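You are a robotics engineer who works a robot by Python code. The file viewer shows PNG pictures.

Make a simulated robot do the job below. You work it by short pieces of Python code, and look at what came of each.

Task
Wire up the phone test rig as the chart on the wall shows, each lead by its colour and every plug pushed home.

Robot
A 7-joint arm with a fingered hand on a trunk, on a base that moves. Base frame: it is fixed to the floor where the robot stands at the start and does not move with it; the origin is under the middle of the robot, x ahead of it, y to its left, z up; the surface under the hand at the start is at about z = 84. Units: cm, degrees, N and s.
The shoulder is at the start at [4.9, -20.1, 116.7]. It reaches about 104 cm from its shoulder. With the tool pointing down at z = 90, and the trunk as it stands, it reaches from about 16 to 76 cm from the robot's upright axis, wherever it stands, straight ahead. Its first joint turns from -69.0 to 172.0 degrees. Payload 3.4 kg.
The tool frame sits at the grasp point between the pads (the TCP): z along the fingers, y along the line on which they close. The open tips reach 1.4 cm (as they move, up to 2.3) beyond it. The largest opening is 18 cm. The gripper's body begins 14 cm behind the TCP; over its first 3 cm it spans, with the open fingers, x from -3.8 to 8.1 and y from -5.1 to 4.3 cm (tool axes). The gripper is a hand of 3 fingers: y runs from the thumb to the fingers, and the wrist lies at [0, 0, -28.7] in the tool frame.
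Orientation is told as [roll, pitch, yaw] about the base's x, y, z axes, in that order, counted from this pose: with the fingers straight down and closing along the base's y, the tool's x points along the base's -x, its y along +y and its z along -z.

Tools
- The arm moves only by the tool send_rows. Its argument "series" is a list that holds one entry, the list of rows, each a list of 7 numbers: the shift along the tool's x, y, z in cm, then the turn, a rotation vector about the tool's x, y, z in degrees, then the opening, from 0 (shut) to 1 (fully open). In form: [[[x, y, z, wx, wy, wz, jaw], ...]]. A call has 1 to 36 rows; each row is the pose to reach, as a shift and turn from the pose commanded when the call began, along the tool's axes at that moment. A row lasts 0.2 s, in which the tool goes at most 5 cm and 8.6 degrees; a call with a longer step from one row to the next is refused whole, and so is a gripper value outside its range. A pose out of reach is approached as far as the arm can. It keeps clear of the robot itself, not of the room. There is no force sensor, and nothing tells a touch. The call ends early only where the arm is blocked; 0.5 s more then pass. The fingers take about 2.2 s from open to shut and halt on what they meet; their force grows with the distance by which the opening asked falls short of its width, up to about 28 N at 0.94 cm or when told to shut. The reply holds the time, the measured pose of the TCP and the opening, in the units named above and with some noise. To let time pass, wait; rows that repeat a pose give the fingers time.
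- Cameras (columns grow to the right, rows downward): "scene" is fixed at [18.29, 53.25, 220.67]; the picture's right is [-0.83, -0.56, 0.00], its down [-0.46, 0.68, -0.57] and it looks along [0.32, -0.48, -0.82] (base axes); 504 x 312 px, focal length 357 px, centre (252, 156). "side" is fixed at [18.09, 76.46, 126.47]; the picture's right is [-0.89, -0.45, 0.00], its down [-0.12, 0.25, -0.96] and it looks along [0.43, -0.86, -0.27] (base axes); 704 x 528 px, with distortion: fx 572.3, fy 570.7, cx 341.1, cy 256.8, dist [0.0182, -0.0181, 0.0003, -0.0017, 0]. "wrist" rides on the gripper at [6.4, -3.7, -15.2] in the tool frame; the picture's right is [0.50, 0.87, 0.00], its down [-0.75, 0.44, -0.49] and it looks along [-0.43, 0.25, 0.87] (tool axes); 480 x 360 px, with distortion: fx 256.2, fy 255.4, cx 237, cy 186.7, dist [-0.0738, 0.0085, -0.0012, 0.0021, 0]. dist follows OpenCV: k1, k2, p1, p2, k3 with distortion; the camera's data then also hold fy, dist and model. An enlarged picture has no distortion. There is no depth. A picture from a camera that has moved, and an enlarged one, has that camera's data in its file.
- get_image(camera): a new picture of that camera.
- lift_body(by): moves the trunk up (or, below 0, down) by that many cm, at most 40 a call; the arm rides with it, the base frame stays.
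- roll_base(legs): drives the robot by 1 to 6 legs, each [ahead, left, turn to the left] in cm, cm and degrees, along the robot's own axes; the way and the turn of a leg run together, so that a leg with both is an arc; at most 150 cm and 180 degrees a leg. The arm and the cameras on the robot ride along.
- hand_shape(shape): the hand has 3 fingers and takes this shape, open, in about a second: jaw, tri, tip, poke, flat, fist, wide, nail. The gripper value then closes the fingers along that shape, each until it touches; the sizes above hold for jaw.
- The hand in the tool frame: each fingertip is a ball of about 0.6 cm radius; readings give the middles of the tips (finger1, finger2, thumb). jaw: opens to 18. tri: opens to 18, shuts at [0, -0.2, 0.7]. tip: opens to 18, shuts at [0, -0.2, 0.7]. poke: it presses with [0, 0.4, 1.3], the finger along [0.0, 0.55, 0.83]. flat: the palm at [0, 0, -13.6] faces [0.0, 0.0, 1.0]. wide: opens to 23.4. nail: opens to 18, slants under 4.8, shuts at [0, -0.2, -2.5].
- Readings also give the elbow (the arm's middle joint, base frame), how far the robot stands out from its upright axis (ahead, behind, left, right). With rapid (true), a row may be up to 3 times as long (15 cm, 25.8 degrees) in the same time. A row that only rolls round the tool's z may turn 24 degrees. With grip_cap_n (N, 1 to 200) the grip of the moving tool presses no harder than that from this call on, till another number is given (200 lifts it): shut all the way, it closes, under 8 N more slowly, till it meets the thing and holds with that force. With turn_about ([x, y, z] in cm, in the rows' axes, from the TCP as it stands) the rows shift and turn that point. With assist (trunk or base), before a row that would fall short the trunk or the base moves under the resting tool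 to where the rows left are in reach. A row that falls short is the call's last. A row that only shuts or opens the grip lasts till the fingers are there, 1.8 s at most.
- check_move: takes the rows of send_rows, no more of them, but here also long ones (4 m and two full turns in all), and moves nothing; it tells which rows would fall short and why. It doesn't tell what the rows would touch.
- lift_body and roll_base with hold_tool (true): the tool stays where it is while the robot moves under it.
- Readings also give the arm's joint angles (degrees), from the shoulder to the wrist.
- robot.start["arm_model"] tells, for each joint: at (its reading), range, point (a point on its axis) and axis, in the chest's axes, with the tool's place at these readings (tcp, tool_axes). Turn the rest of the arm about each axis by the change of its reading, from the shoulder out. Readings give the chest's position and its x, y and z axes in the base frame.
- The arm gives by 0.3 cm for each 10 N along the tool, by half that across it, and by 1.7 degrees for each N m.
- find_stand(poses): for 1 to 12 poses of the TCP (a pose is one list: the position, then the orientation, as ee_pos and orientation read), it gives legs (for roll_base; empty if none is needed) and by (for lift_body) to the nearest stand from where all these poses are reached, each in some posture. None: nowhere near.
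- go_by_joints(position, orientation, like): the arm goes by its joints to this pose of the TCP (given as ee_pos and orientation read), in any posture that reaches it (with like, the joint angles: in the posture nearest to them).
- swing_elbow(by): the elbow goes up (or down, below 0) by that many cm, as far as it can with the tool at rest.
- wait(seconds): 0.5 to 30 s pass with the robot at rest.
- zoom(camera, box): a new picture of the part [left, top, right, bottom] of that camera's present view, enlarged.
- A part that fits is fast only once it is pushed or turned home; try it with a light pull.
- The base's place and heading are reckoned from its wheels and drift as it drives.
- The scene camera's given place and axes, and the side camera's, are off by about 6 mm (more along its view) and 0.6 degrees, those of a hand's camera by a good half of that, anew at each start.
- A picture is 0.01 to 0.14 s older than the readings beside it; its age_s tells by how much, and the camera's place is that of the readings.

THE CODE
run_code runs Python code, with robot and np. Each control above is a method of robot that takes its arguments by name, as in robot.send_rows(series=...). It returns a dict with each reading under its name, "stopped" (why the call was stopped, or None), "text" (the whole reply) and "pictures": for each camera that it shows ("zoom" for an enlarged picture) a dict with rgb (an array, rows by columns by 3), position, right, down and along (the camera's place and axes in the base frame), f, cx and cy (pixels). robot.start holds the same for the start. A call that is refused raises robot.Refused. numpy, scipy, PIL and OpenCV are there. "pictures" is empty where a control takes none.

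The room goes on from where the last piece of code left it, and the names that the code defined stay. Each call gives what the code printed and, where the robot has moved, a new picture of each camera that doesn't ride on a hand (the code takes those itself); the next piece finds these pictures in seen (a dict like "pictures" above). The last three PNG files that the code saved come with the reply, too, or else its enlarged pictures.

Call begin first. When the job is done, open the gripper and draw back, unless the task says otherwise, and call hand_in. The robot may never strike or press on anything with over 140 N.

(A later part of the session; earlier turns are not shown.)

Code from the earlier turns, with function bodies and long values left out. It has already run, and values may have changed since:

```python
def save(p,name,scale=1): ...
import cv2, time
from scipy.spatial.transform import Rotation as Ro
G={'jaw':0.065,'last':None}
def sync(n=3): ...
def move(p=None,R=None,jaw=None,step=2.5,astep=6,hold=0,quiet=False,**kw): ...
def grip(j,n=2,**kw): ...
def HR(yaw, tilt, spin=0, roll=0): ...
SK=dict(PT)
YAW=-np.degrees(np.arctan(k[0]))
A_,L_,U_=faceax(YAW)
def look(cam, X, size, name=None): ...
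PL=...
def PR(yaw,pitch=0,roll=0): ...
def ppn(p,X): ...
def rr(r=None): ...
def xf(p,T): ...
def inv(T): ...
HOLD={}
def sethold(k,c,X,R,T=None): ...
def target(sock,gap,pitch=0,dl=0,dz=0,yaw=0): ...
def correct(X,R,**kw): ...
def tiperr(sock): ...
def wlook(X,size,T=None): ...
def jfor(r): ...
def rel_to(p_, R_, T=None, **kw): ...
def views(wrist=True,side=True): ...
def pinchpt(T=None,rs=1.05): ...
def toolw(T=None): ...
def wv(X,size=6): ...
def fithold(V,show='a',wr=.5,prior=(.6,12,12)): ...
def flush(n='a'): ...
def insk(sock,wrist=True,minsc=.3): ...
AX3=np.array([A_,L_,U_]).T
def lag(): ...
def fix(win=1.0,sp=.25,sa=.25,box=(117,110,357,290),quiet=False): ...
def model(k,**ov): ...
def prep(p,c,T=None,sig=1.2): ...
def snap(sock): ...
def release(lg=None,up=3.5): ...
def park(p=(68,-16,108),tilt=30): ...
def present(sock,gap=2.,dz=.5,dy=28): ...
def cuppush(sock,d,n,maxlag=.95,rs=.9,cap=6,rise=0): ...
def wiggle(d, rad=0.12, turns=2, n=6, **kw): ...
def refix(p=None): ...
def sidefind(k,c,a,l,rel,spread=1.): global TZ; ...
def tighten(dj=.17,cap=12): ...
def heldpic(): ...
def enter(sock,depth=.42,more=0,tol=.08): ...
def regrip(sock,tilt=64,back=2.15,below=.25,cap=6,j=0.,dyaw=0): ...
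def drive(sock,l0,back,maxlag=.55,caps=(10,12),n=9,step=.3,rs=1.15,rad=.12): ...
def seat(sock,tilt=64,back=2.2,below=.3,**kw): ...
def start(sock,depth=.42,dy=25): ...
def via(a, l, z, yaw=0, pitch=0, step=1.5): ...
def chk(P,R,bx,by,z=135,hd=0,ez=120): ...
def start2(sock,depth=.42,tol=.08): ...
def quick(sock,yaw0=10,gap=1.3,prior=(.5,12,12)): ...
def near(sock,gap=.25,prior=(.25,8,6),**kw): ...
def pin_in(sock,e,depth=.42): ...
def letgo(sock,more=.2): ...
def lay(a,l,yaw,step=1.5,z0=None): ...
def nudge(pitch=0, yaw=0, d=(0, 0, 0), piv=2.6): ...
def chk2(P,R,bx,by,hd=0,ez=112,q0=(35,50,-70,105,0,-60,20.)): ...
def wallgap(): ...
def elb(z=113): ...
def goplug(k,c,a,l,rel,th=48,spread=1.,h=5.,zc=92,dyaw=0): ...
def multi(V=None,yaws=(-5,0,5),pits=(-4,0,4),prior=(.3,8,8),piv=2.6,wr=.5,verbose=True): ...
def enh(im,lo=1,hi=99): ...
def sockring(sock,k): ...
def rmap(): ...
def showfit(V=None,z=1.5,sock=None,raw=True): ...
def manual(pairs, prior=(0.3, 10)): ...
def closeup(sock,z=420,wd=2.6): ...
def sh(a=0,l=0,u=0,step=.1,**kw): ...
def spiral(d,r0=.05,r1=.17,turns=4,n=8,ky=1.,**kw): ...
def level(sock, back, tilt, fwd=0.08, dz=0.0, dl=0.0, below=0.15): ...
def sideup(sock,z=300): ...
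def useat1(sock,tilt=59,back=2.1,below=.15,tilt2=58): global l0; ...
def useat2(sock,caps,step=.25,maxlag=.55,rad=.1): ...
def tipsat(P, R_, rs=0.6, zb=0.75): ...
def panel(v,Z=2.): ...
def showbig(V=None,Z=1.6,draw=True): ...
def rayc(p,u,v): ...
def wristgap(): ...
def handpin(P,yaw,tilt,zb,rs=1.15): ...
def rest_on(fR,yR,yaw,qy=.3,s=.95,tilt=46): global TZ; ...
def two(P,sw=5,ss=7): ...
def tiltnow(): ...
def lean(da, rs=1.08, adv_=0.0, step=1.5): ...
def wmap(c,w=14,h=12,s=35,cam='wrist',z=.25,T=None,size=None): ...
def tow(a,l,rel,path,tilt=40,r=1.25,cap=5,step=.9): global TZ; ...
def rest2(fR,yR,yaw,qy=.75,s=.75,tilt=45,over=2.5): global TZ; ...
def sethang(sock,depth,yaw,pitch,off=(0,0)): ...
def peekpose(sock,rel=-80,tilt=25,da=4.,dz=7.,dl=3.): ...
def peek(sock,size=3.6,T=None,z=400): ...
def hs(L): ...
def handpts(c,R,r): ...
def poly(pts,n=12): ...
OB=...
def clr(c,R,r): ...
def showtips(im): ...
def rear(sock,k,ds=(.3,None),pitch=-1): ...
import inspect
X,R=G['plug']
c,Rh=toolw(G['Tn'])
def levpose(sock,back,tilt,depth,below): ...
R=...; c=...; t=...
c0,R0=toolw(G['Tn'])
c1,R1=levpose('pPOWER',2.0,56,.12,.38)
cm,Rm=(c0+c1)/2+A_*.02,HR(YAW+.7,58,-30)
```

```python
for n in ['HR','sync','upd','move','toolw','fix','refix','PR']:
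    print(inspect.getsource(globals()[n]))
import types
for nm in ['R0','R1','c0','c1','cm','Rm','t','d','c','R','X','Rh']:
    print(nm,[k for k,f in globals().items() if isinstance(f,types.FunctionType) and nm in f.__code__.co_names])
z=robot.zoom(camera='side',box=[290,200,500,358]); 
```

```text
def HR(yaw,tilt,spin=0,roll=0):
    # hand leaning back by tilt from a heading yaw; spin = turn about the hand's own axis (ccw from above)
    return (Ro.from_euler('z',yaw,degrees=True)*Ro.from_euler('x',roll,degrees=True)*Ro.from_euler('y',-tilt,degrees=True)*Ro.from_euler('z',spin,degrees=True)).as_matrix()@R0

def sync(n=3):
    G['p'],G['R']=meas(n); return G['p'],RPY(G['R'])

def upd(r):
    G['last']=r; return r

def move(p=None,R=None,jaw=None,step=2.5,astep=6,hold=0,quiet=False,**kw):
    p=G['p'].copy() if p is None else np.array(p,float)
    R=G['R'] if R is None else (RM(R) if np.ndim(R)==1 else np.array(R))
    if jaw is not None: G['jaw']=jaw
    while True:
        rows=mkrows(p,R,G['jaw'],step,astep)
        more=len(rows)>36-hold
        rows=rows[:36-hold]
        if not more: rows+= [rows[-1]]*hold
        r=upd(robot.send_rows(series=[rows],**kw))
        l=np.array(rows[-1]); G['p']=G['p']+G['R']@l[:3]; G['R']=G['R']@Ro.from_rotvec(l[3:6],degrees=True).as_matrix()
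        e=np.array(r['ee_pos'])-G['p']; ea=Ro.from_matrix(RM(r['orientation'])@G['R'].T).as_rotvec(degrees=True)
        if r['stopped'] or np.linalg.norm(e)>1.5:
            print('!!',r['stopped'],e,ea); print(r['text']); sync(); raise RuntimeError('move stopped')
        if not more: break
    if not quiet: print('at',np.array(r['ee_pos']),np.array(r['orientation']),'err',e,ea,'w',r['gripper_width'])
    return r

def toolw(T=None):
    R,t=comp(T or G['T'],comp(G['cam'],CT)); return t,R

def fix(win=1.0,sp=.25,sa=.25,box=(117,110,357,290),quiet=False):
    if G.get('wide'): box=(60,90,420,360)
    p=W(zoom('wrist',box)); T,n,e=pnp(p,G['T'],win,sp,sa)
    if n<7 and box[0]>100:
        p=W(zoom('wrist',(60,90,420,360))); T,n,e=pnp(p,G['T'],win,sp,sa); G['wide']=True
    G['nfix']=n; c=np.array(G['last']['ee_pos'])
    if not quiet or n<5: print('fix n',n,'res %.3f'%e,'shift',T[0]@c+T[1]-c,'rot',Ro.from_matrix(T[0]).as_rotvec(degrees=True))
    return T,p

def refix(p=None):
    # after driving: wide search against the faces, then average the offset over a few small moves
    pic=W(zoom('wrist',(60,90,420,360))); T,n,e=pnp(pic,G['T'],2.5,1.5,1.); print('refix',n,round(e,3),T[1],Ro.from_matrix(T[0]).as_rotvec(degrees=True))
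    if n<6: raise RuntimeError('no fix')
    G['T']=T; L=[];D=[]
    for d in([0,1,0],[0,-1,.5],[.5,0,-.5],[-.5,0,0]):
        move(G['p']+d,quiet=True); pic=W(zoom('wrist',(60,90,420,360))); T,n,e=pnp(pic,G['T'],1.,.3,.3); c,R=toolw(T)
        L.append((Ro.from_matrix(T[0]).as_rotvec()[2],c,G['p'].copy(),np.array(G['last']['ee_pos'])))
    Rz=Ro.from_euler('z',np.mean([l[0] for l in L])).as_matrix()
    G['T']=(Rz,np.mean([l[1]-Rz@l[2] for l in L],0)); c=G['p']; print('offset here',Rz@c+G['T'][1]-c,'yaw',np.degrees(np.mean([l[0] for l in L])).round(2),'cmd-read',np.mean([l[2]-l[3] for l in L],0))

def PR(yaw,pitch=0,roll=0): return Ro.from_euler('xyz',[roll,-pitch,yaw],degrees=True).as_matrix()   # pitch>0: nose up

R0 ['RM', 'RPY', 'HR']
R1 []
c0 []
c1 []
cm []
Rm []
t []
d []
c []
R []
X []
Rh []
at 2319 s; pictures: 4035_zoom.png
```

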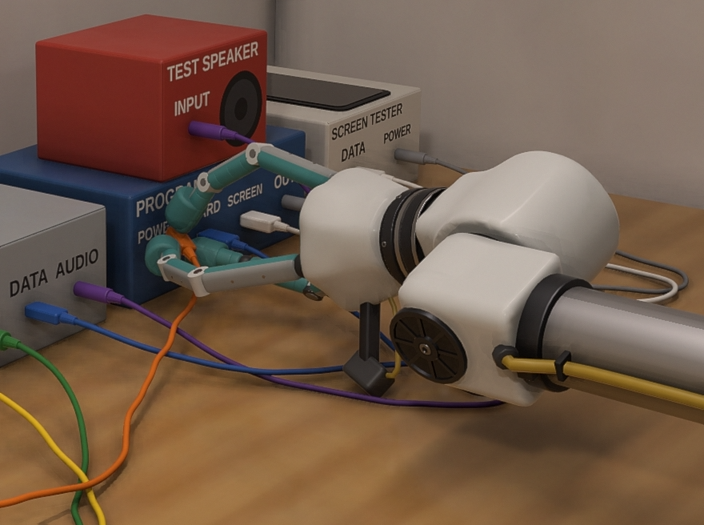

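```python
R0=np.diag([-1.,1,-1])
print(sync())
Rw=G['T'][0]@G['R']; pw=G['T'][0]@G['p']+G['T'][1]
print('dir',Rw[:,2],'heading',np.degrees(np.arctan2(Rw[1,2],Rw[0,2])),'tilt',np.degrees(np.arccos(-Rw[2,2])))
print('pos rel socket',(pw-SK['pPOWER'])@AX3,'cam',pw+Rw@np.array([6.4,-3.7,-15.2]))
print(Ro.from_matrix(HR(YAW,58,-30)@Rw.T).as_rotvec(degrees=True)@AX3)
print(rr(),G['jaw'])
z=robot.zoom(camera='side',box=[315,250,385,303]);
```

```text
(array([ 71.73, -30.65,  88.89]), array([ 70.63, -45.33, -97.03]))
dir [ 0.9  -0.36 -0.23] heading -21.52599525601293 tilt 76.51937614174885
pos rel socket [-2.85  0.56  1.56] cam [ 56.55 -23.36  85.22]
[-9.92 19.75 17.84]
[1.06 1.03 1.07] 0.07111111111111111
at 2320 s; pictures: scene, side, 4039_zoom.png
```

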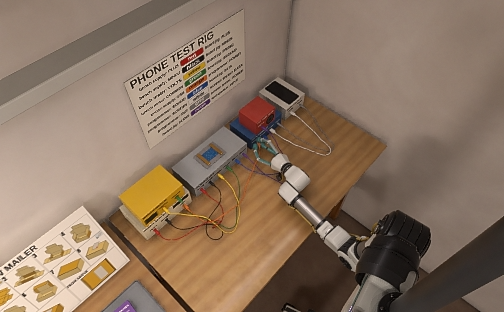

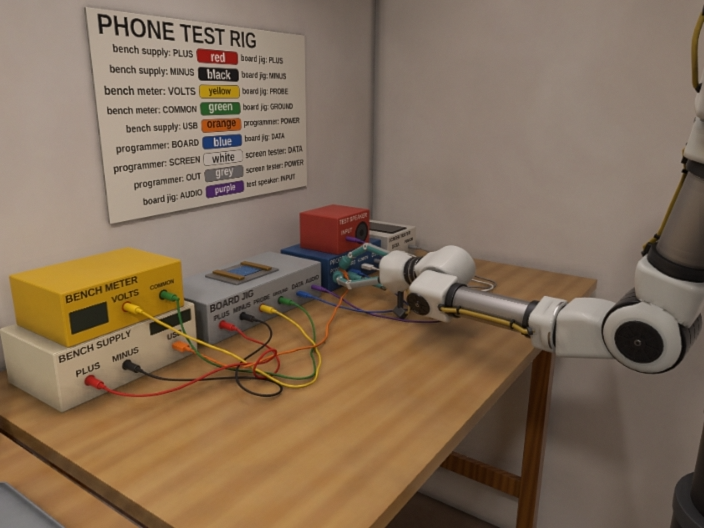

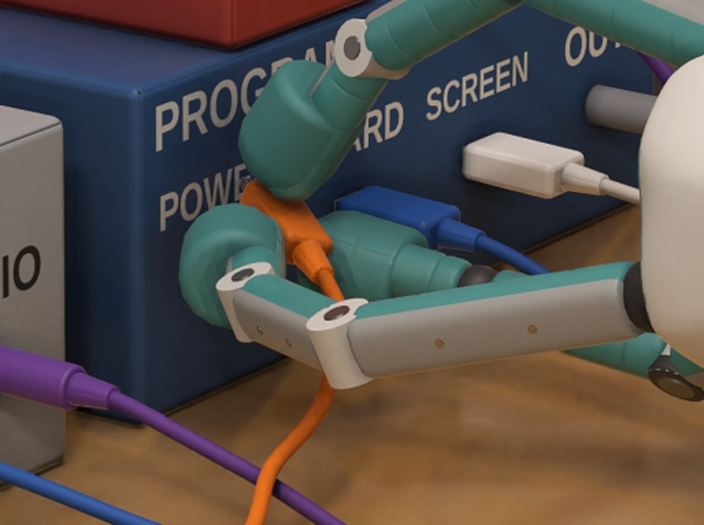

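```python
Tt=G['T'][0].T
move(G['p']-Tt@A_*1.2,Tt@HR(YAW,58,-30),step=.3,astep=2.5)
print(rr(),G['last']['robot x, y, heading'] if 'robot x, y, heading' in G['last'] else [k for k in G['last']])
T_,pic=fix()
G['Tn']=T_
z=robot.zoom(camera='side',box=[300,240,400,315])
G['log']=[cv2.resize(z['pictures']['zoom']['rgb'],(560,420)),cv2.resize(wv(pinchpt()),None,fx=1.6,fy=1.6)]
flush()
```

```text
at [ 70.56 -30.62  88.8 ] [ 38.9 -47.7 -55.7] err [ 0.02 -0.14 -0.09] [-0.27 -0.38  0.04] w 1.12
[1.06 1.03 1.07] [4.37, 22.45, 0.7]
fix n 12 res 0.002 shift [-0.42 -0.1  -0.09] rot [ 0.13 -0.   -0.39]
at 2324 s; pictures: scene, side, a.png
```

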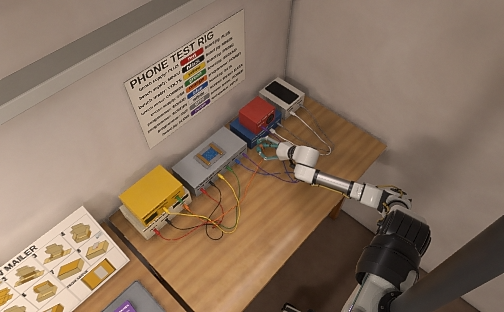

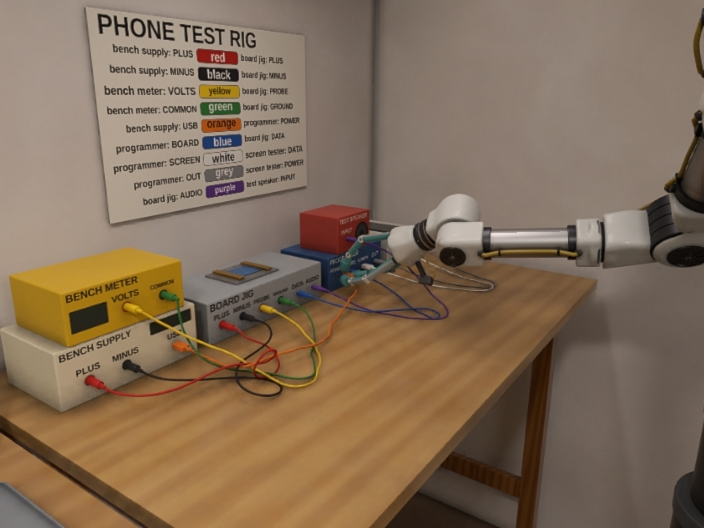

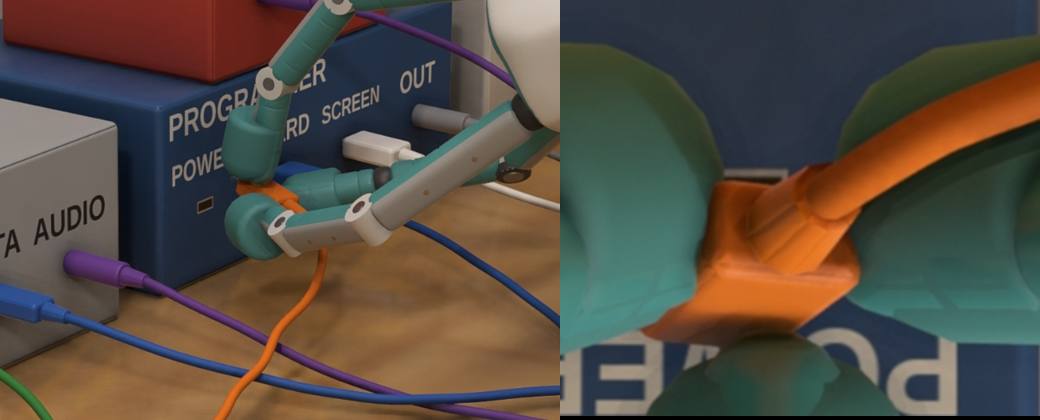

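```python
G['Tn']=fix(quiet=True)[0]
Pp=pinchpt(rs=1.05); Rg=PR(YAW-22,12,0); sethold('C','orange',Pp+Rg[:,0]*2.0+Rg[:,2]*.35,Rg,G['Tn'])
V=views(); fithold(V,show=None,prior=(.6,20,20))
save(showfit(z=1.6),'a.png'); print(tiperr('pPOWER')); tipsin=lambda: print((((toolw(G['Tn'])[0]+np.array(G['last']['fingertips'])@toolw(G['Tn'])[1].T)-G['plug'][0])@G['plug'][1]).round(2).tolist()); tipsin()
```

```text
in hand [-0.46 -0.13 -0.14] [-8.44  4.65] ypr [-17.81   3.3   -6.64] [0.25, 0.13]
  tip depth,left,up [-1.7  -0.18  1.09] r [1.06 1.03 1.07]
[-1.7  -0.18  1.09]
[[-1.82, 0.95, -0.04], [-0.65, 0.2, 1.17], [-1.24, -0.77, -0.25]]
at 2324 s; pictures: a.png
```

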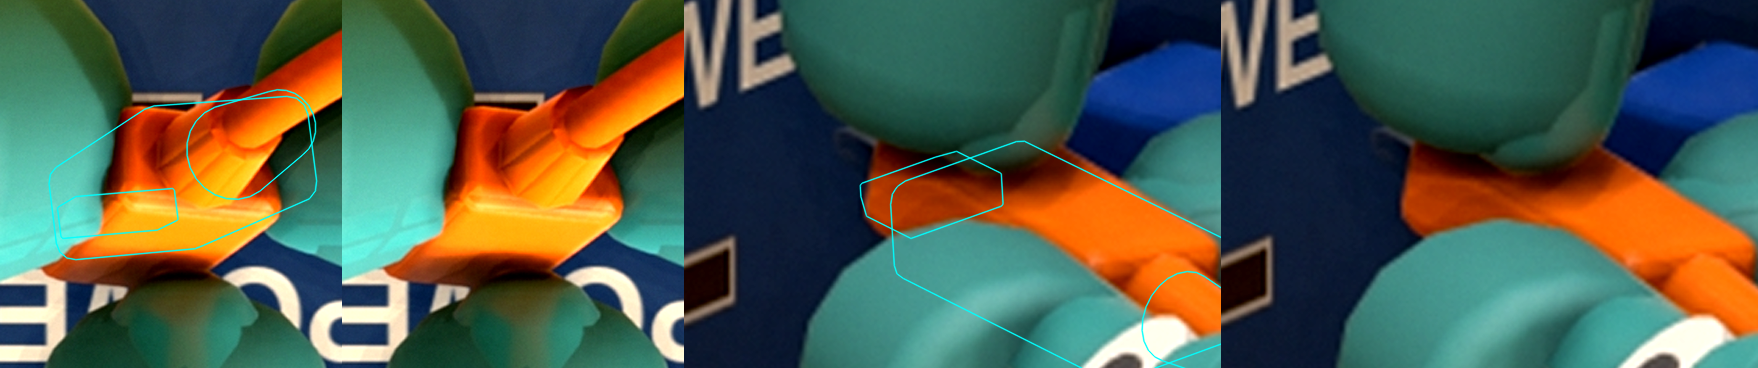

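```python
G['Tn']=fix(quiet=True)[0]; T=G['Tn']; p_,Rt=toolw(T); Pp=pinchpt(rs=1.05)
V=[wlook(Pp+U_*.2,4.5,T),look('side',Pp+A_*.8+U_*.3,6)]
G['V']=V=[xf(prep(v,'orange',T),inv((Rt,p_))) for v in V]
save(showbig(V,Z=1.6,draw=False),'a.png')
```

```text
at 2324 s; pictures: a.png
```

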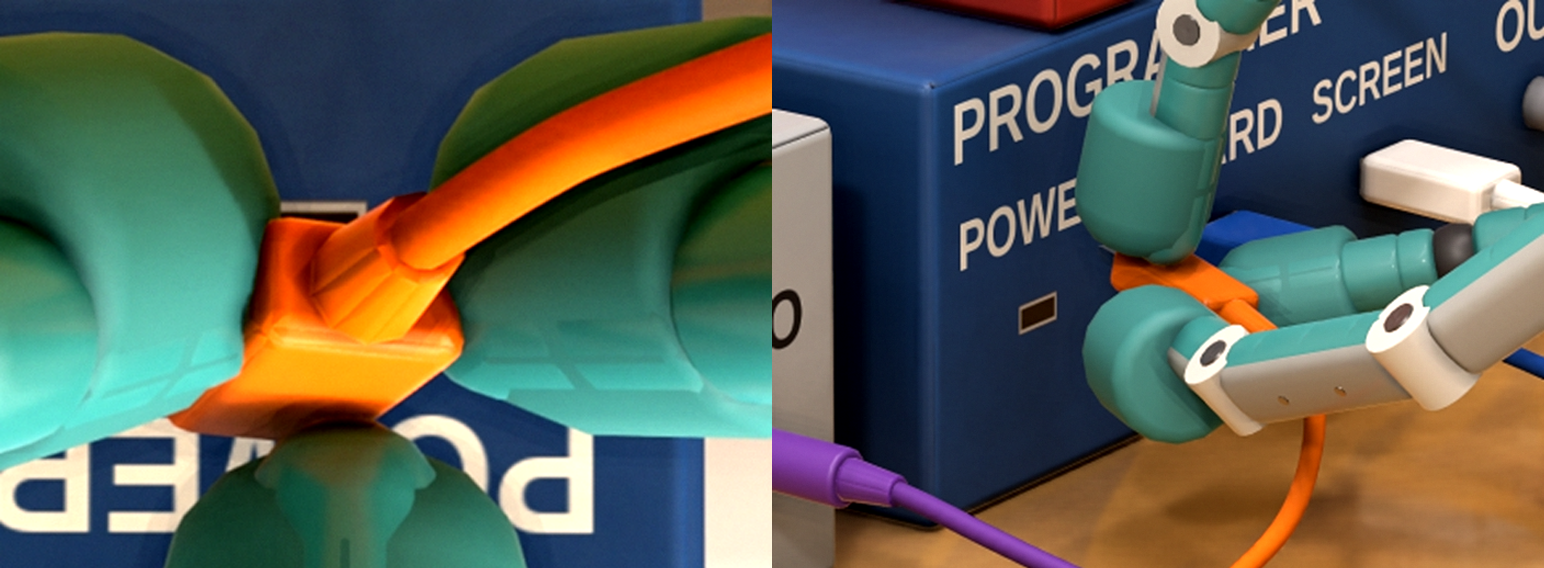

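```python
print({k:(v.min(0),v.max(0)) for k,v in model('C').items() if isinstance(v,np.ndarray)})
w,h,Lb=.61,.355,-2.58
manual([((Lb,-w,h),(252,335)),((Lb,w,h),(460,350)),((Lb,-w,-h),(272,218)),((-.02,-w,h),(167,420)),((-.02,w,h),(1115,254)),((-.02,w,-h),(1111,284)),((Lb,w,h),(1213,305)),((Lb,-w,h),(1257,294))],prior=(1,30))
print(tiperr('pPOWER')); tipsin()
save(showbig(V,Z=1.6),'a.png')
```

```text
{'body': (array([-2.6 , -0.63, -0.38]), array([0.  , 0.63, 0.38])), 'pin': (array([ 0.  , -0.41, -0.13]), array([0.66, 0.41, 0.13])), 'rel': (array([-3.6 , -0.33, -0.33]), array([-2.6 ,  0.33,  0.33])), 'rear': (array([-2.57, -0.59, -0.34]), array([-2.57,  0.59,  0.34]))}
manual [ 0.32 -0.1   0.01 -3.84  2.03  9.19] rms 0.055 ypr [-15.63   7.07   2.36]
  tip depth,left,up [-1.42 -0.27  1.31] r [1.06 1.03 1.07]
[-1.42 -0.27  1.31]
[[-2.1, 1.03, -0.21], [-0.88, 0.44, 1.03], [-1.6, -0.72, -0.18]]
at 2324 s; pictures: a.png
```

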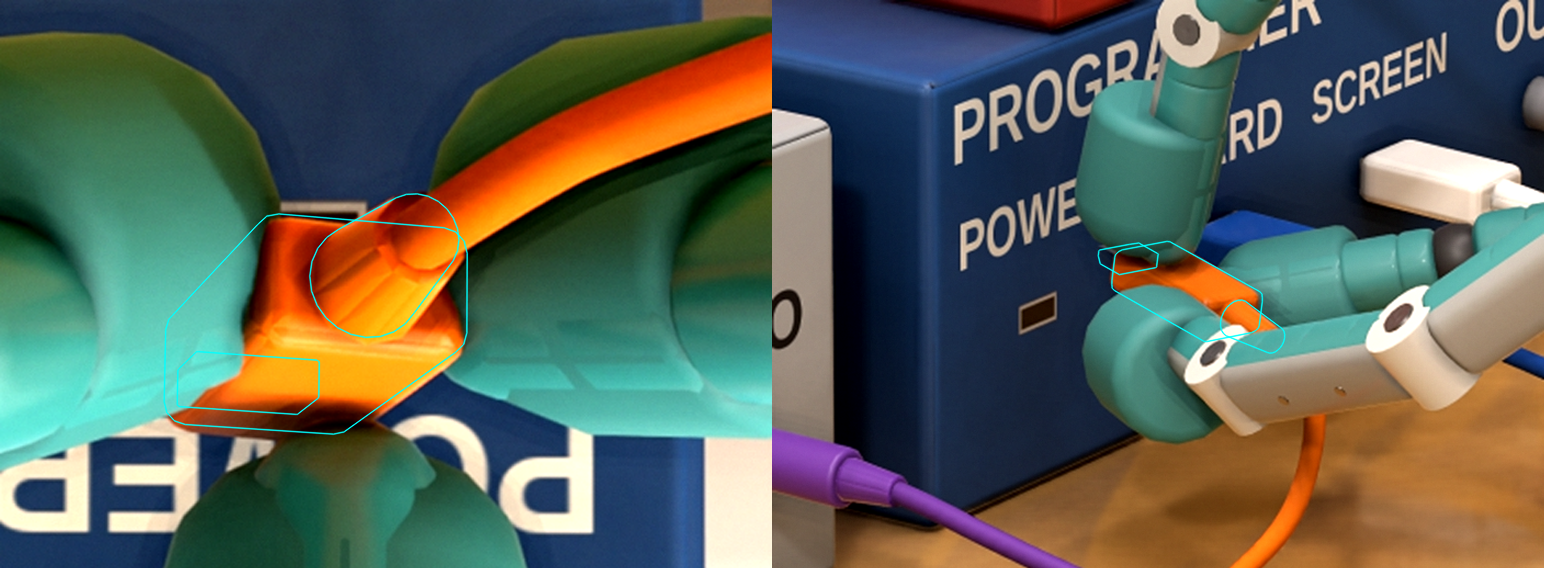

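```python
print({k:(np.round(Q[[0,-1]]@AX3,1).tolist(),q) for k,(Q,q) in OB.items()})
def hp(X,R):
    Rh=R@HOLD['R'].T; return X-Rh@HOLD['X'],Rh
for yw in (0,-4,-8):
  for pit in (0,4):
    for gap in (.2,-.35):
        c_,R_=hp(*target('pPOWER',gap,pitch=pit,yaw=yw)); print(yw,pit,gap,'head %.1f tilt %.1f'%(np.degrees(np.arctan2(R_[1,2],R_[0,2])),np.degrees(np.arccos(-R_[2,2]))),clr(c_,R_,1.06))
print('now',clr(*toolw(G['Tn']),1.06))
```

```text
{'aud': ([[77.9, -12.0, 87.1], [74.3, -12.0, 87.1]], 0.5), 'purL': ([[74.3, -12.0, 87.1], [55.0, -14.0, 84.1]], 0.2), 'blC': ([[77.9, -7.0, 87.1], [74.3, -7.0, 87.1]], 0.65), 'blL': ([[74.3, -7.0, 87.1], [57.0, -19.0, 84.6]], 0.2), 'blA': ([[77.9, -26.0, 87.1], [74.3, -26.0, 87.1]], 0.8), 'blR': ([[74.3, -26.0, 87.1], [57.0, -19.5, 84.1]], 0.2), 'purR': ([[77.9, -24.5, 94.0], [58.0, -24.0, 84.3]], 0.3)}
0 0 0.2 head 6.5 tilt 51.0 {'aud': 5.1, 'purL': 5.2, 'blC': 9.9, 'blL': 7.0, 'blA': 0.4, 'blR': 0.9, 'purR': 0.4, 'panel': 0.4}
0 0 -0.35 head 6.5 tilt 51.0 {'aud': 5.1, 'purL': 5.1, 'blC': 9.8, 'blL': 7.1, 'blA': 0.2, 'blR': 0.8, 'purR': 0.3, 'panel': -0.2}
0 4 0.2 head 5.8 tilt 54.8 {'aud': 5.1, 'purL': 5.1, 'blC': 9.9, 'blL': 6.0, 'blA': 0.4, 'blR': 0.7, 'purR': 0.3, 'panel': 0.5}
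0 4 -0.35 head 5.8 tilt 54.8 {'aud': 5.1, 'purL': 5.1, 'blC': 9.8, 'blL': 6.1, 'blA': 0.2, 'blR': 0.6, 'purR': 0.3, 'panel': -0.1}
-4 0 0.2 head 2.5 tilt 51.0 {'aud': 4.8, 'purL': 4.7, 'blC': 9.4, 'blL': 6.1, 'blA': 0.8, 'blR': 1.2, 'purR': -0.2, 'panel': 0.3}
-4 0 -0.35 head 2.5 tilt 51.0 {'aud': 4.6, 'purL': 4.7, 'blC': 9.3, 'blL': 6.3, 'blA': 0.6, 'blR': 1.1, 'purR': -0.3, 'panel': -0.2}
-4 4 0.2 head 1.8 tilt 54.8 {'aud': 4.8, 'purL': 4.7, 'blC': 9.4, 'blL': 5.0, 'blA': 0.8, 'blR': 1.0, 'purR': -0.3, 'panel': 0.5}
-4 4 -0.35 head 1.8 tilt 54.8 {'aud': 4.6, 'purL': 4.6, 'blC': 9.3, 'blL': 5.2, 'blA': 0.6, 'blR': 0.9, 'purR': -0.4, 'panel': -0.1}
-8 0 0.2 head -1.5 tilt 51.0 {'aud': 4.4, 'purL': 4.3, 'blC': 9.0, 'blL': 5.5, 'blA': 1.2, 'blR': 1.5, 'purR': -0.8, 'panel': 0.3}
-8 0 -0.35 head -1.5 tilt 51.0 {'aud': 4.2, 'purL': 4.3, 'blC': 8.9, 'blL': 5.6, 'blA': 1.0, 'blR': 1.5, 'purR': -0.6, 'panel': -0.2}
-8 4 0.2 head -2.2 tilt 54.8 {'aud': 4.4, 'purL': 4.2, 'blC': 9.0, 'blL': 4.3, 'blA': 1.2, 'blR': 1.4, 'purR': -0.7, 'panel': 0.4}
-8 4 -0.35 head -2.2 tilt 54.8 {'aud': 4.2, 'purL': 4.2, 'blC': 8.9, 'blL': 4.4, 'blA': 1.0, 'blR': 1.3, 'purR': -0.8, 'panel': -0.1}
now {'aud': 4.4, 'purL': 4.2, 'blC': 8.8, 'blL': 3.5, 'blA': 2.3, 'blR': 2.4, 'purR': -0.2, 'panel': 1.6}
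at 2324 s; pictures: none, as the robot has not moved
```

```python
correct(*target('pPOWER',1.0,pitch=2,yaw=-3,dz=.5),step=.3,astep=2)
V=views(); correct(*target('pPOWER',.45,pitch=2,yaw=-3),step=.2,astep=2)
def bigviews():
    G['Tn']=T=fix(quiet=True)[0]; p_,Rt=toolw(T); nudge(); X,R=G['plug']
    V=[wlook(X-R[:,0]*1.6,4.,T),look('side',X-R[:,0]*.6,5)]
    G['V']=[xf(prep(v,HOLD['c'],T),inv((Rt,p_))) for v in V]
bigviews(); print(tiperr('pPOWER'),G['last']['elbow'])
G['log']=[showbig(Z=1.5),closeup('pPOWER',400,wd=4)]; flush()
```

```text
tip depth,left,up [-0.44  0.01  0.03] r [1.06 1.03 1.07]
[-0.44  0.01  0.03] [12.87, -30.14, 114.74]
at 2328 s; pictures: scene, side, a.png
```

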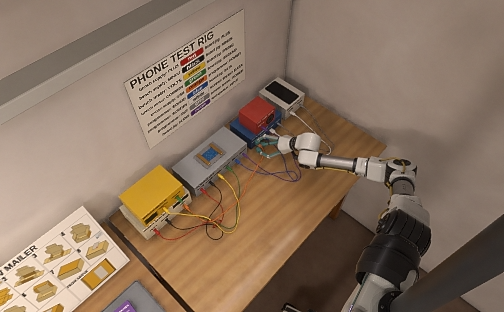

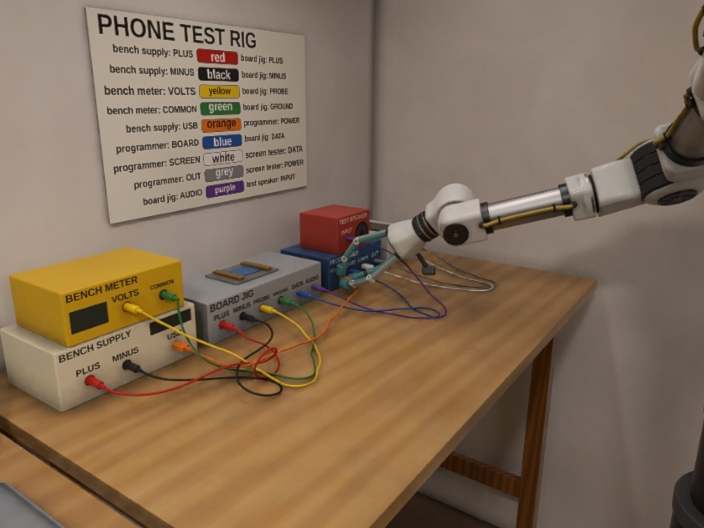

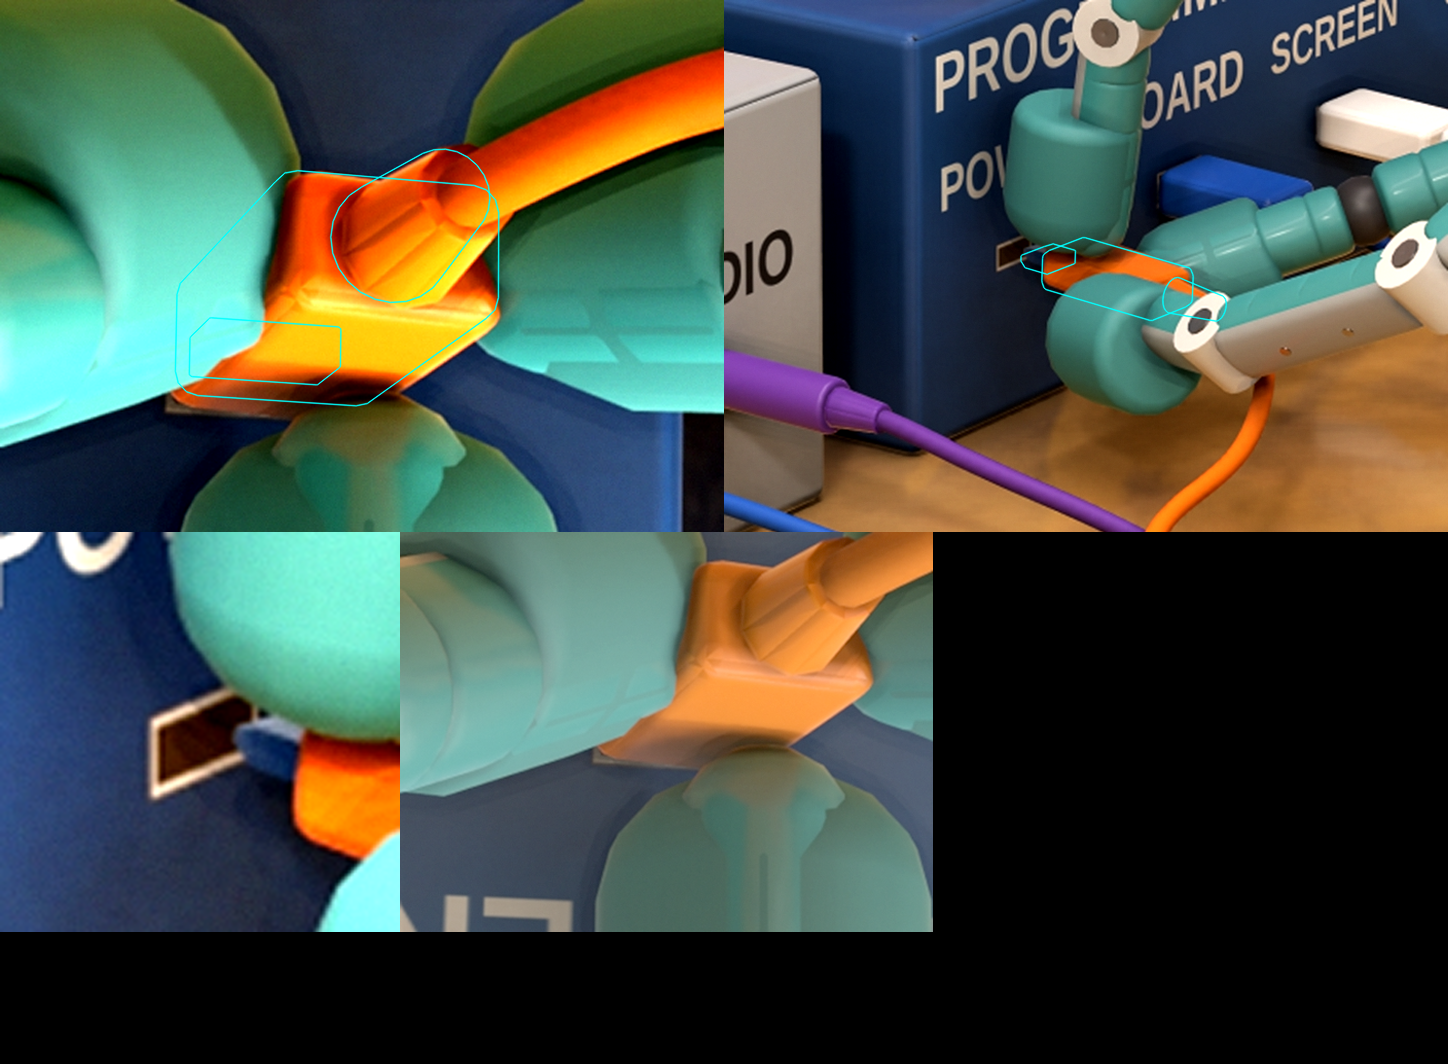

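```python
keep=dict(HOLD)
V=views(); fithold(V,show=None,prior=(.15,5,4)); print(tiperr('pPOWER'))
G['log']=[showfit(z=1.8,sock='pPOWER')]; 
save(G['log'][0],'a.png')
```

```text
in hand [-0.09  0.08 -0.03] [-3.96  0.57] ypr [-2.3  -1.77  0.23] [0.3, 0.1]
  tip depth,left,up [-0.55  0.11 -0.17] r [1.06 1.03 1.07]
[-0.55  0.11 -0.17]
at 2328 s; pictures: a.png
```

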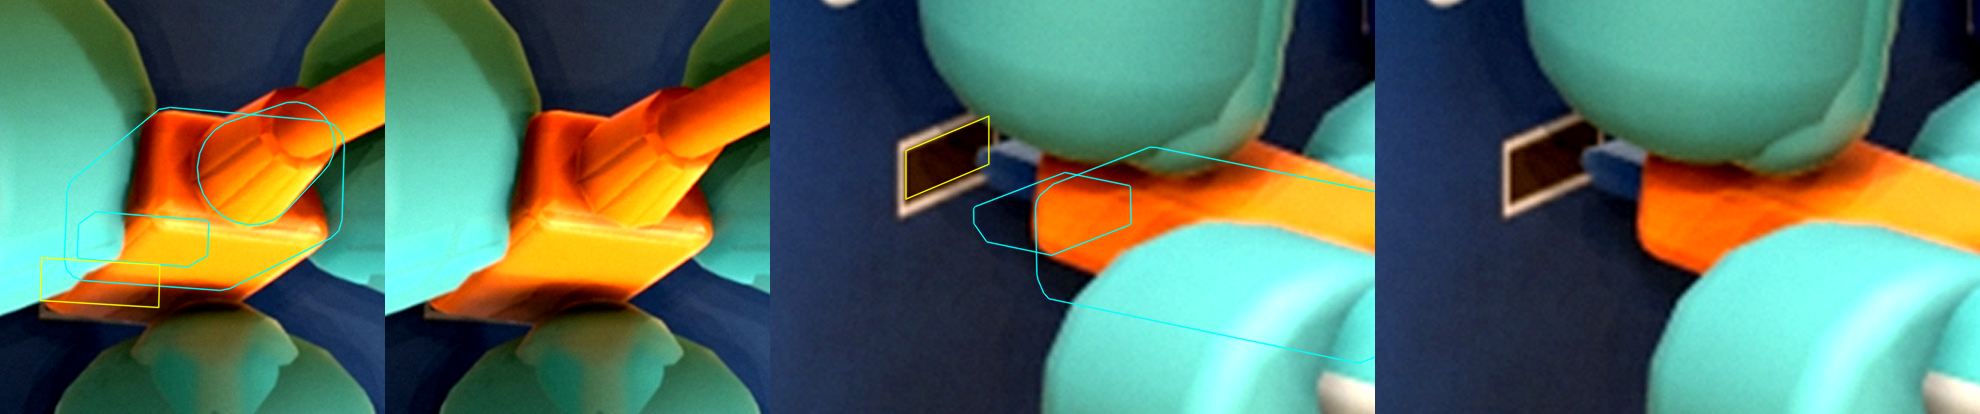

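```python
HOLD.update(keep); nudge()
manual([((Lb,-w,h),(515,214)),((Lb,w,h),(708,231)),((Lb,-w,-h),(534,113)),((-.02,-w,h),(431,304)),((.66,.39,0),(1582,163)),((-.02,w,h),(1645,153)),((-.02,w,-h),(1641,250))],prior=(.3,10))
print(tiperr('pPOWER')); tipsin()
save(showfit(z=1.8,sock='pPOWER'),'a.png')
```

```text
manual [-0.05 -0.01  0.01 -1.29 -0.37  1.61] rms 0.033 ypr [-3.25  3.48  1.49]
  tip depth,left,up [-0.51 -0.02  0.12] r [1.06 1.03 1.07]
[-0.51 -0.02  0.12]
[[-2.07, 1.04, -0.25], [-0.81, 0.48, 0.98], [-1.55, -0.71, -0.19]]
at 2328 s; pictures: a.png
```

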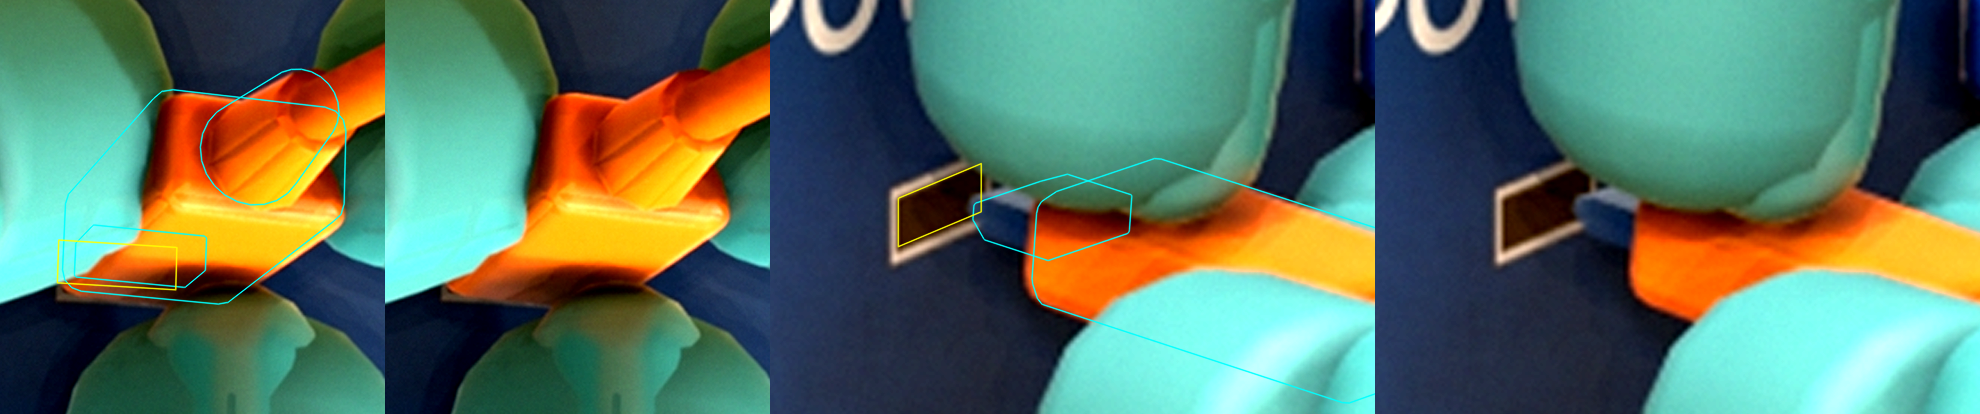

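```python
G['log']=[]
sh(.2,.02,-.15); G['log'].append(closeup('pPOWER',360,wd=4)); nudge(); print(tiperr('pPOWER'))
sh(.22,0,0); G['log'].append(closeup('pPOWER',360,wd=4)); nudge(); print(tiperr('pPOWER'))
G['log']=[a[:,:360] for a in G['log']]+[G['log'][-1][:,360:]]
flush()
```

```text
tip depth,left,up [-0.36 -0.05 -0.06] r [1.06 1.03 1.07]
[-0.36 -0.05 -0.06]
  tip depth,left,up [-0.14  0.03 -0.12] r [1.06 1.03 1.07]
[-0.14  0.03 -0.12]
at 2330 s; pictures: scene, side, a.png
```

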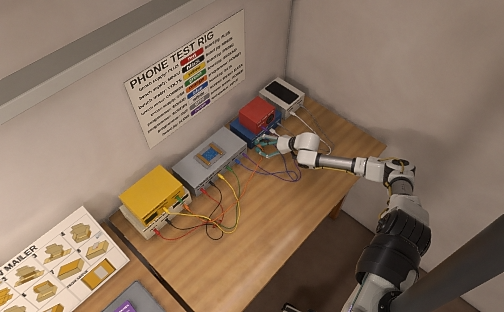

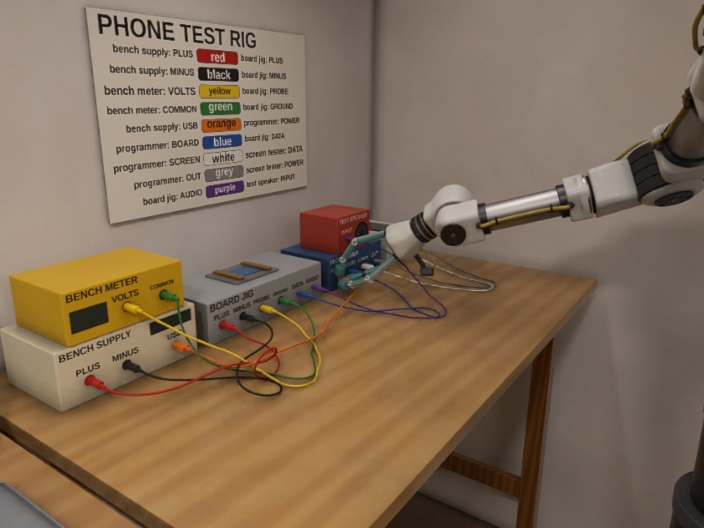

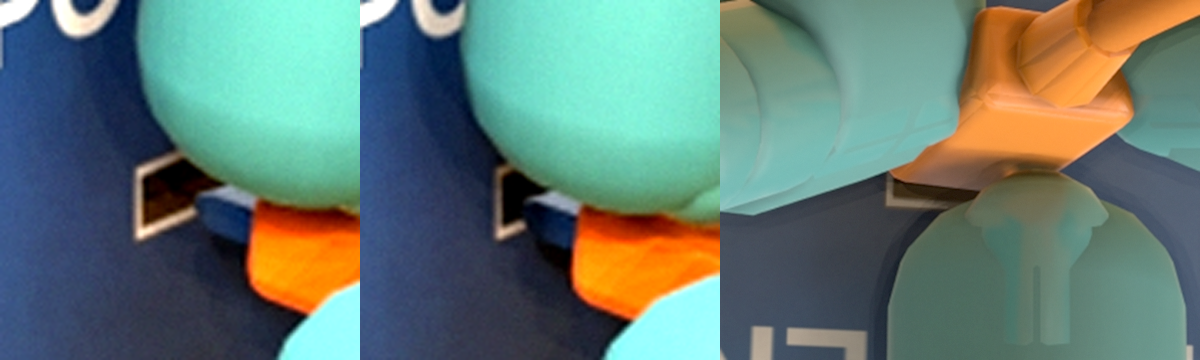

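```python
G['log']=[]; l0=lag()
sh(.2,0,.02); G['log'].append(closeup('pPOWER',300,wd=4)); nudge(); print(tiperr('pPOWER'),lag()-l0)
wiggle(.2,rad=.06,turns=1,grip_cap_n=7); G['log'].append(closeup('pPOWER',300,wd=4)); nudge(); print(tiperr('pPOWER'),lag()-l0)
flush()
```

```text
tip depth,left,up [-0.06 -0.02 -0.07] r [1.25 1.03 1.07]
[-0.06 -0.02 -0.07] [-0.12 -0.04  0.02]
  tip depth,left,up [ 0.25 -0.02 -0.01] r [1.14 1.03 1.07]
[ 0.25 -0.02 -0.01] [-0.01 -0.05  0.09]
at 2332 s; pictures: scene, side, a.png
```

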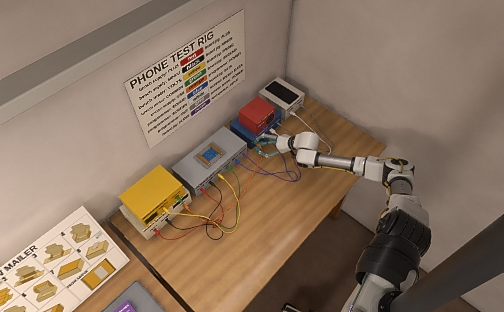

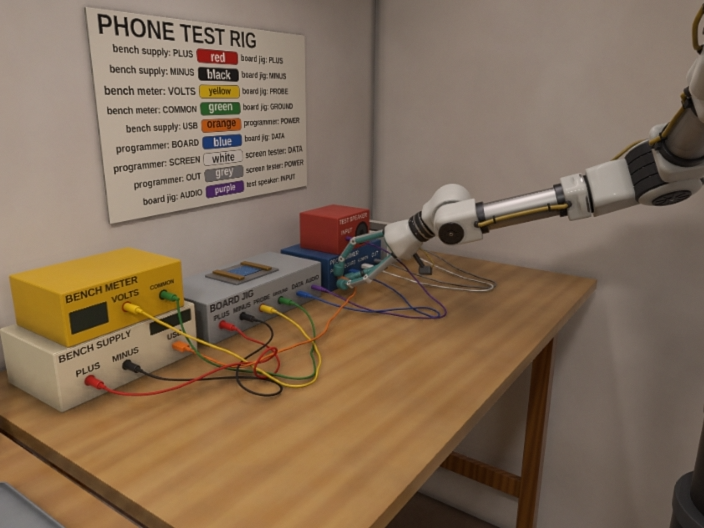

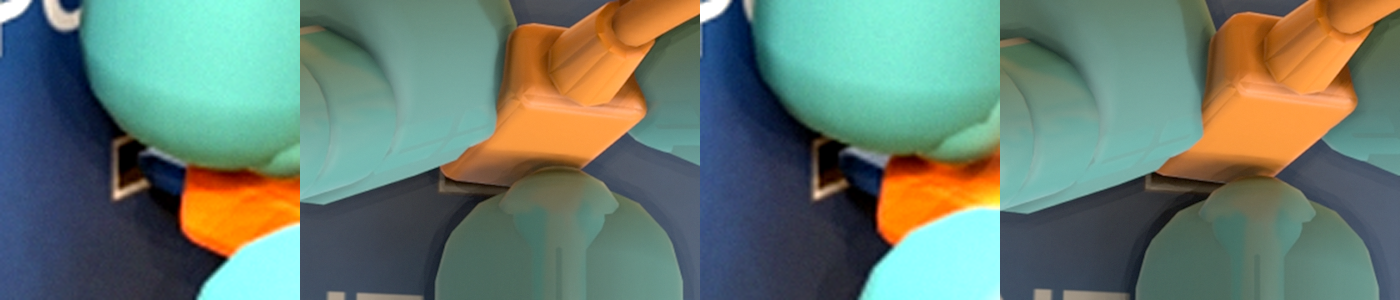

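```python
nudge(d=(-.25,0,0))
V=views()
save(showfit(z=1.8,sock='pPOWER'),'a.png'); print(tiperr('pPOWER'))
```

```text
tip depth,left,up [-0.   -0.01 -0.03] r [1.14 1.03 1.07]
[-0.   -0.01 -0.03]
at 2332 s; pictures: a.png
```

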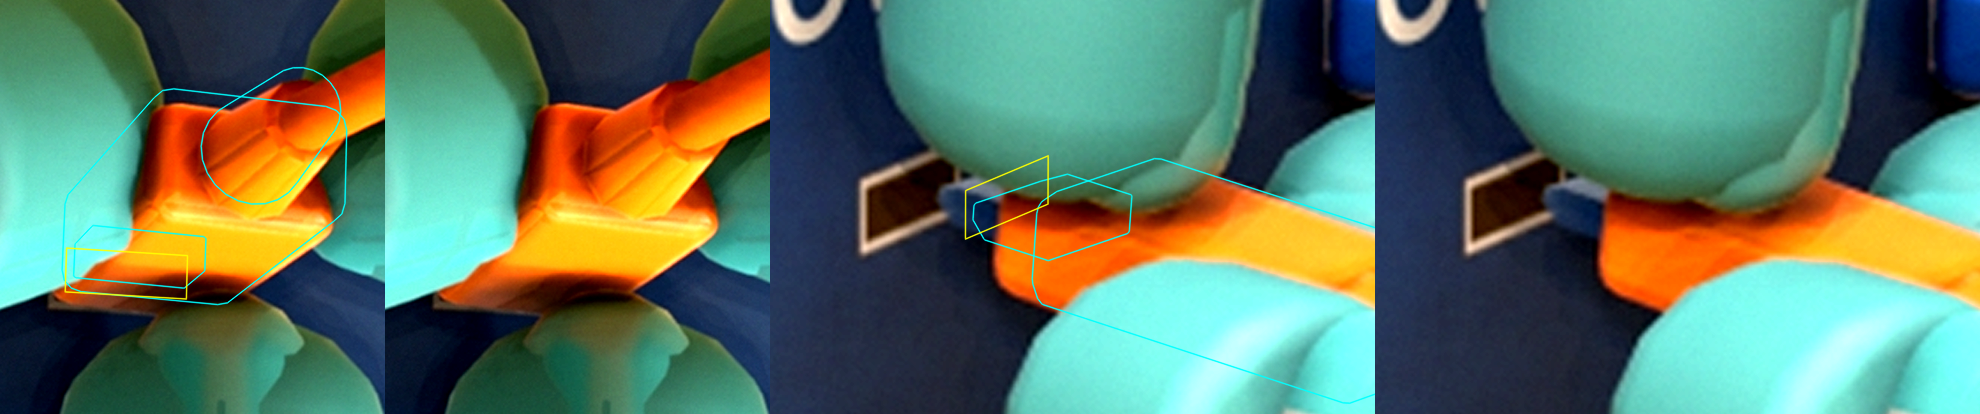

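```python
G['V']=V
save(showfit(z=1.8,sock='pPOWER'),'a.png')
```

```text
at 2332 s; pictures: a.png
```

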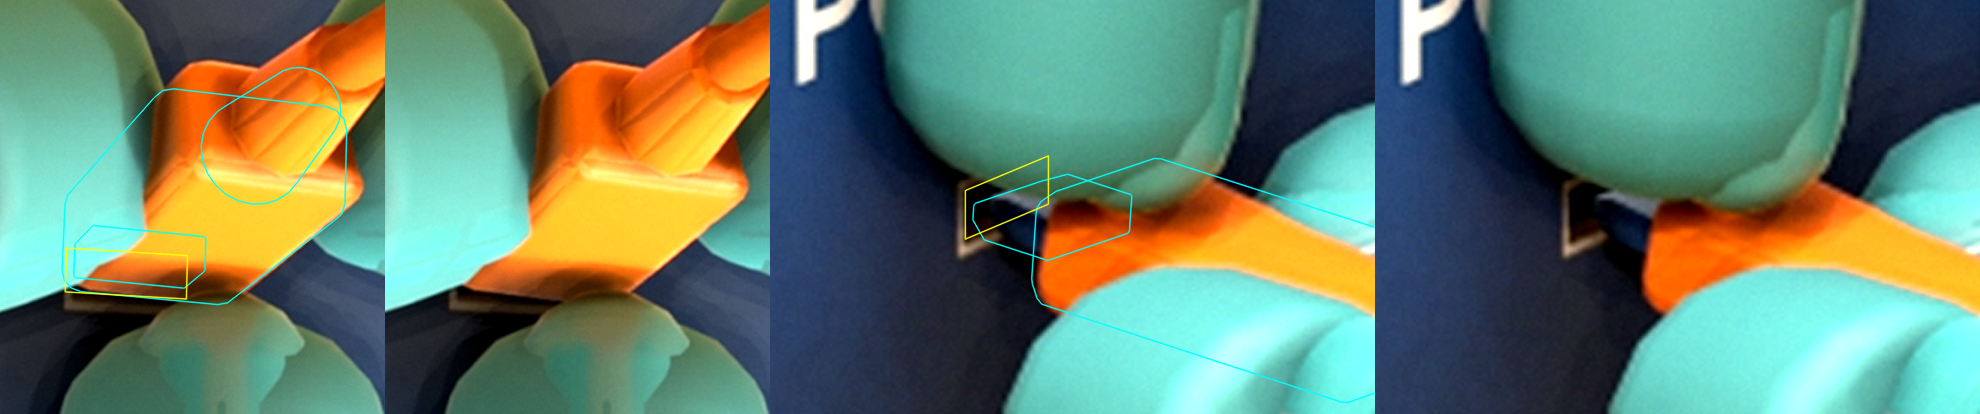

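```python
manual([((Lb,-w,h),(578,165)),((Lb,w,h),(745,185)),((Lb,-w,-h),(580,64)),((-.02,-w,h),(465,286)),((.66,.39,0),(1597,211)),((-.02,w,h),(1658,202)),((-.02,w,-h),(1646,305))],prior=(.3,10))
print(tiperr('pPOWER')); tipsin()
save(showfit(z=1.8,sock='pPOWER'),'a.png')
```

```text
manual [-0.19  0.12 -0.11 -3.85 -1.95 -0.23] rms 0.041 ypr [-5.33  7.18  1.44]
  tip depth,left,up [-0.2   0.03  0.03] r [1.14 1.03 1.07]
[-0.2   0.03  0.03]
[[-1.64, 1.04, -0.19], [-0.31, 0.42, 0.97], [-1.09, -0.8, -0.14]]
at 2332 s; pictures: a.png
```

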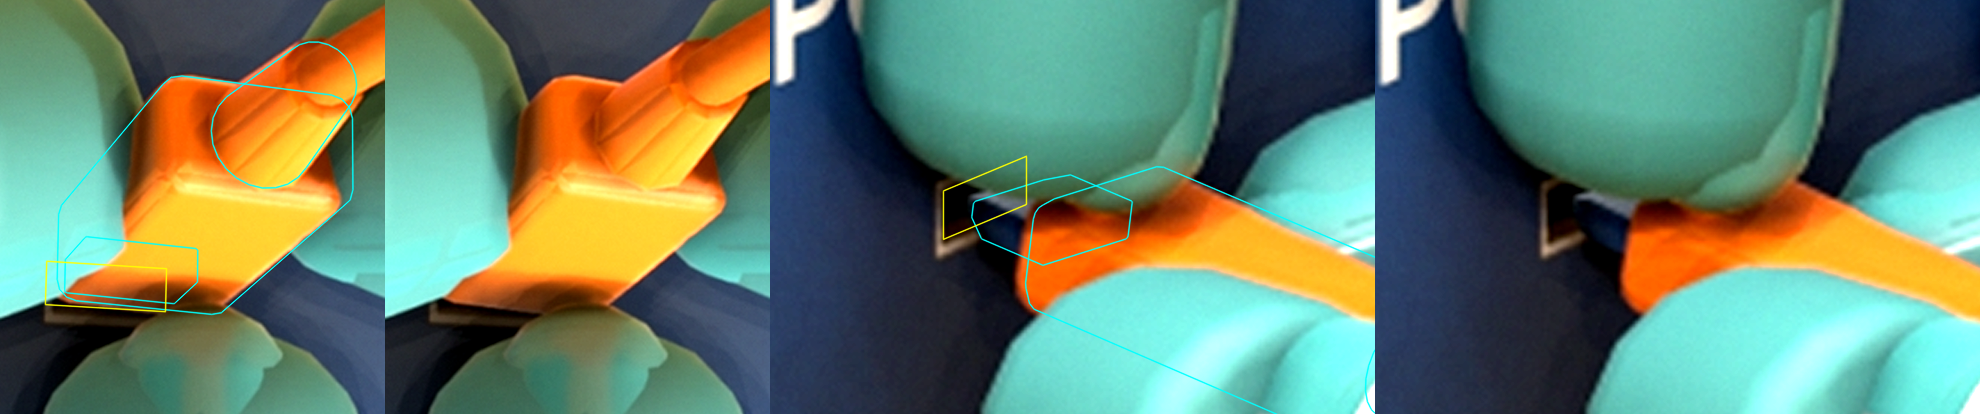

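```python
def br(im,g=.55,q=98): 
    im=im/255.; return (np.clip(im/np.percentile(im.max(2),q),0,1)**g*255).astype('u1')
def avg(cam,P,size,n=4):
    L=[(wlook(P,size,G['Tn']) if cam=='wrist' else look(cam,P,size)) for i in range(n)]; v=dict(L[0]); v['rgb']=np.mean([l['rgb'] for l in L],0); return v
a=avg('side',SK['pPOWER']-A_*.3,3); u,v=ppn(a,SK['pPOWER'][None])[0]; s=a['f']/((SK['pPOWER']-a['position'])@a['along']); w_=int(s*.9)
A1=cv2.resize(br(a['rgb'][int(v)-w_:int(v)+w_,int(u)-w_:int(u)+w_]),(520,520),interpolation=cv2.INTER_CUBIC)
b=avg('wrist',SK['pPOWER']+U_*.1,2.8); B1=cv2.resize(br(b['rgb']),(693,520),interpolation=cv2.INTER_CUBIC)
c=look('side',SK['pPOWER']-A_*5+L_*3,24)
G['log']=[A1,B1,c['rgb']]; flush(); print(clr(*toolw(G['Tn']),1.06))
```

```text
{'aud': 4.8, 'purL': 4.8, 'blC': 9.4, 'blL': 5.8, 'blA': 0.5, 'blR': 0.9, 'purR': -0.2, 'panel': -0.1}
at 2332 s; pictures: a.png
```

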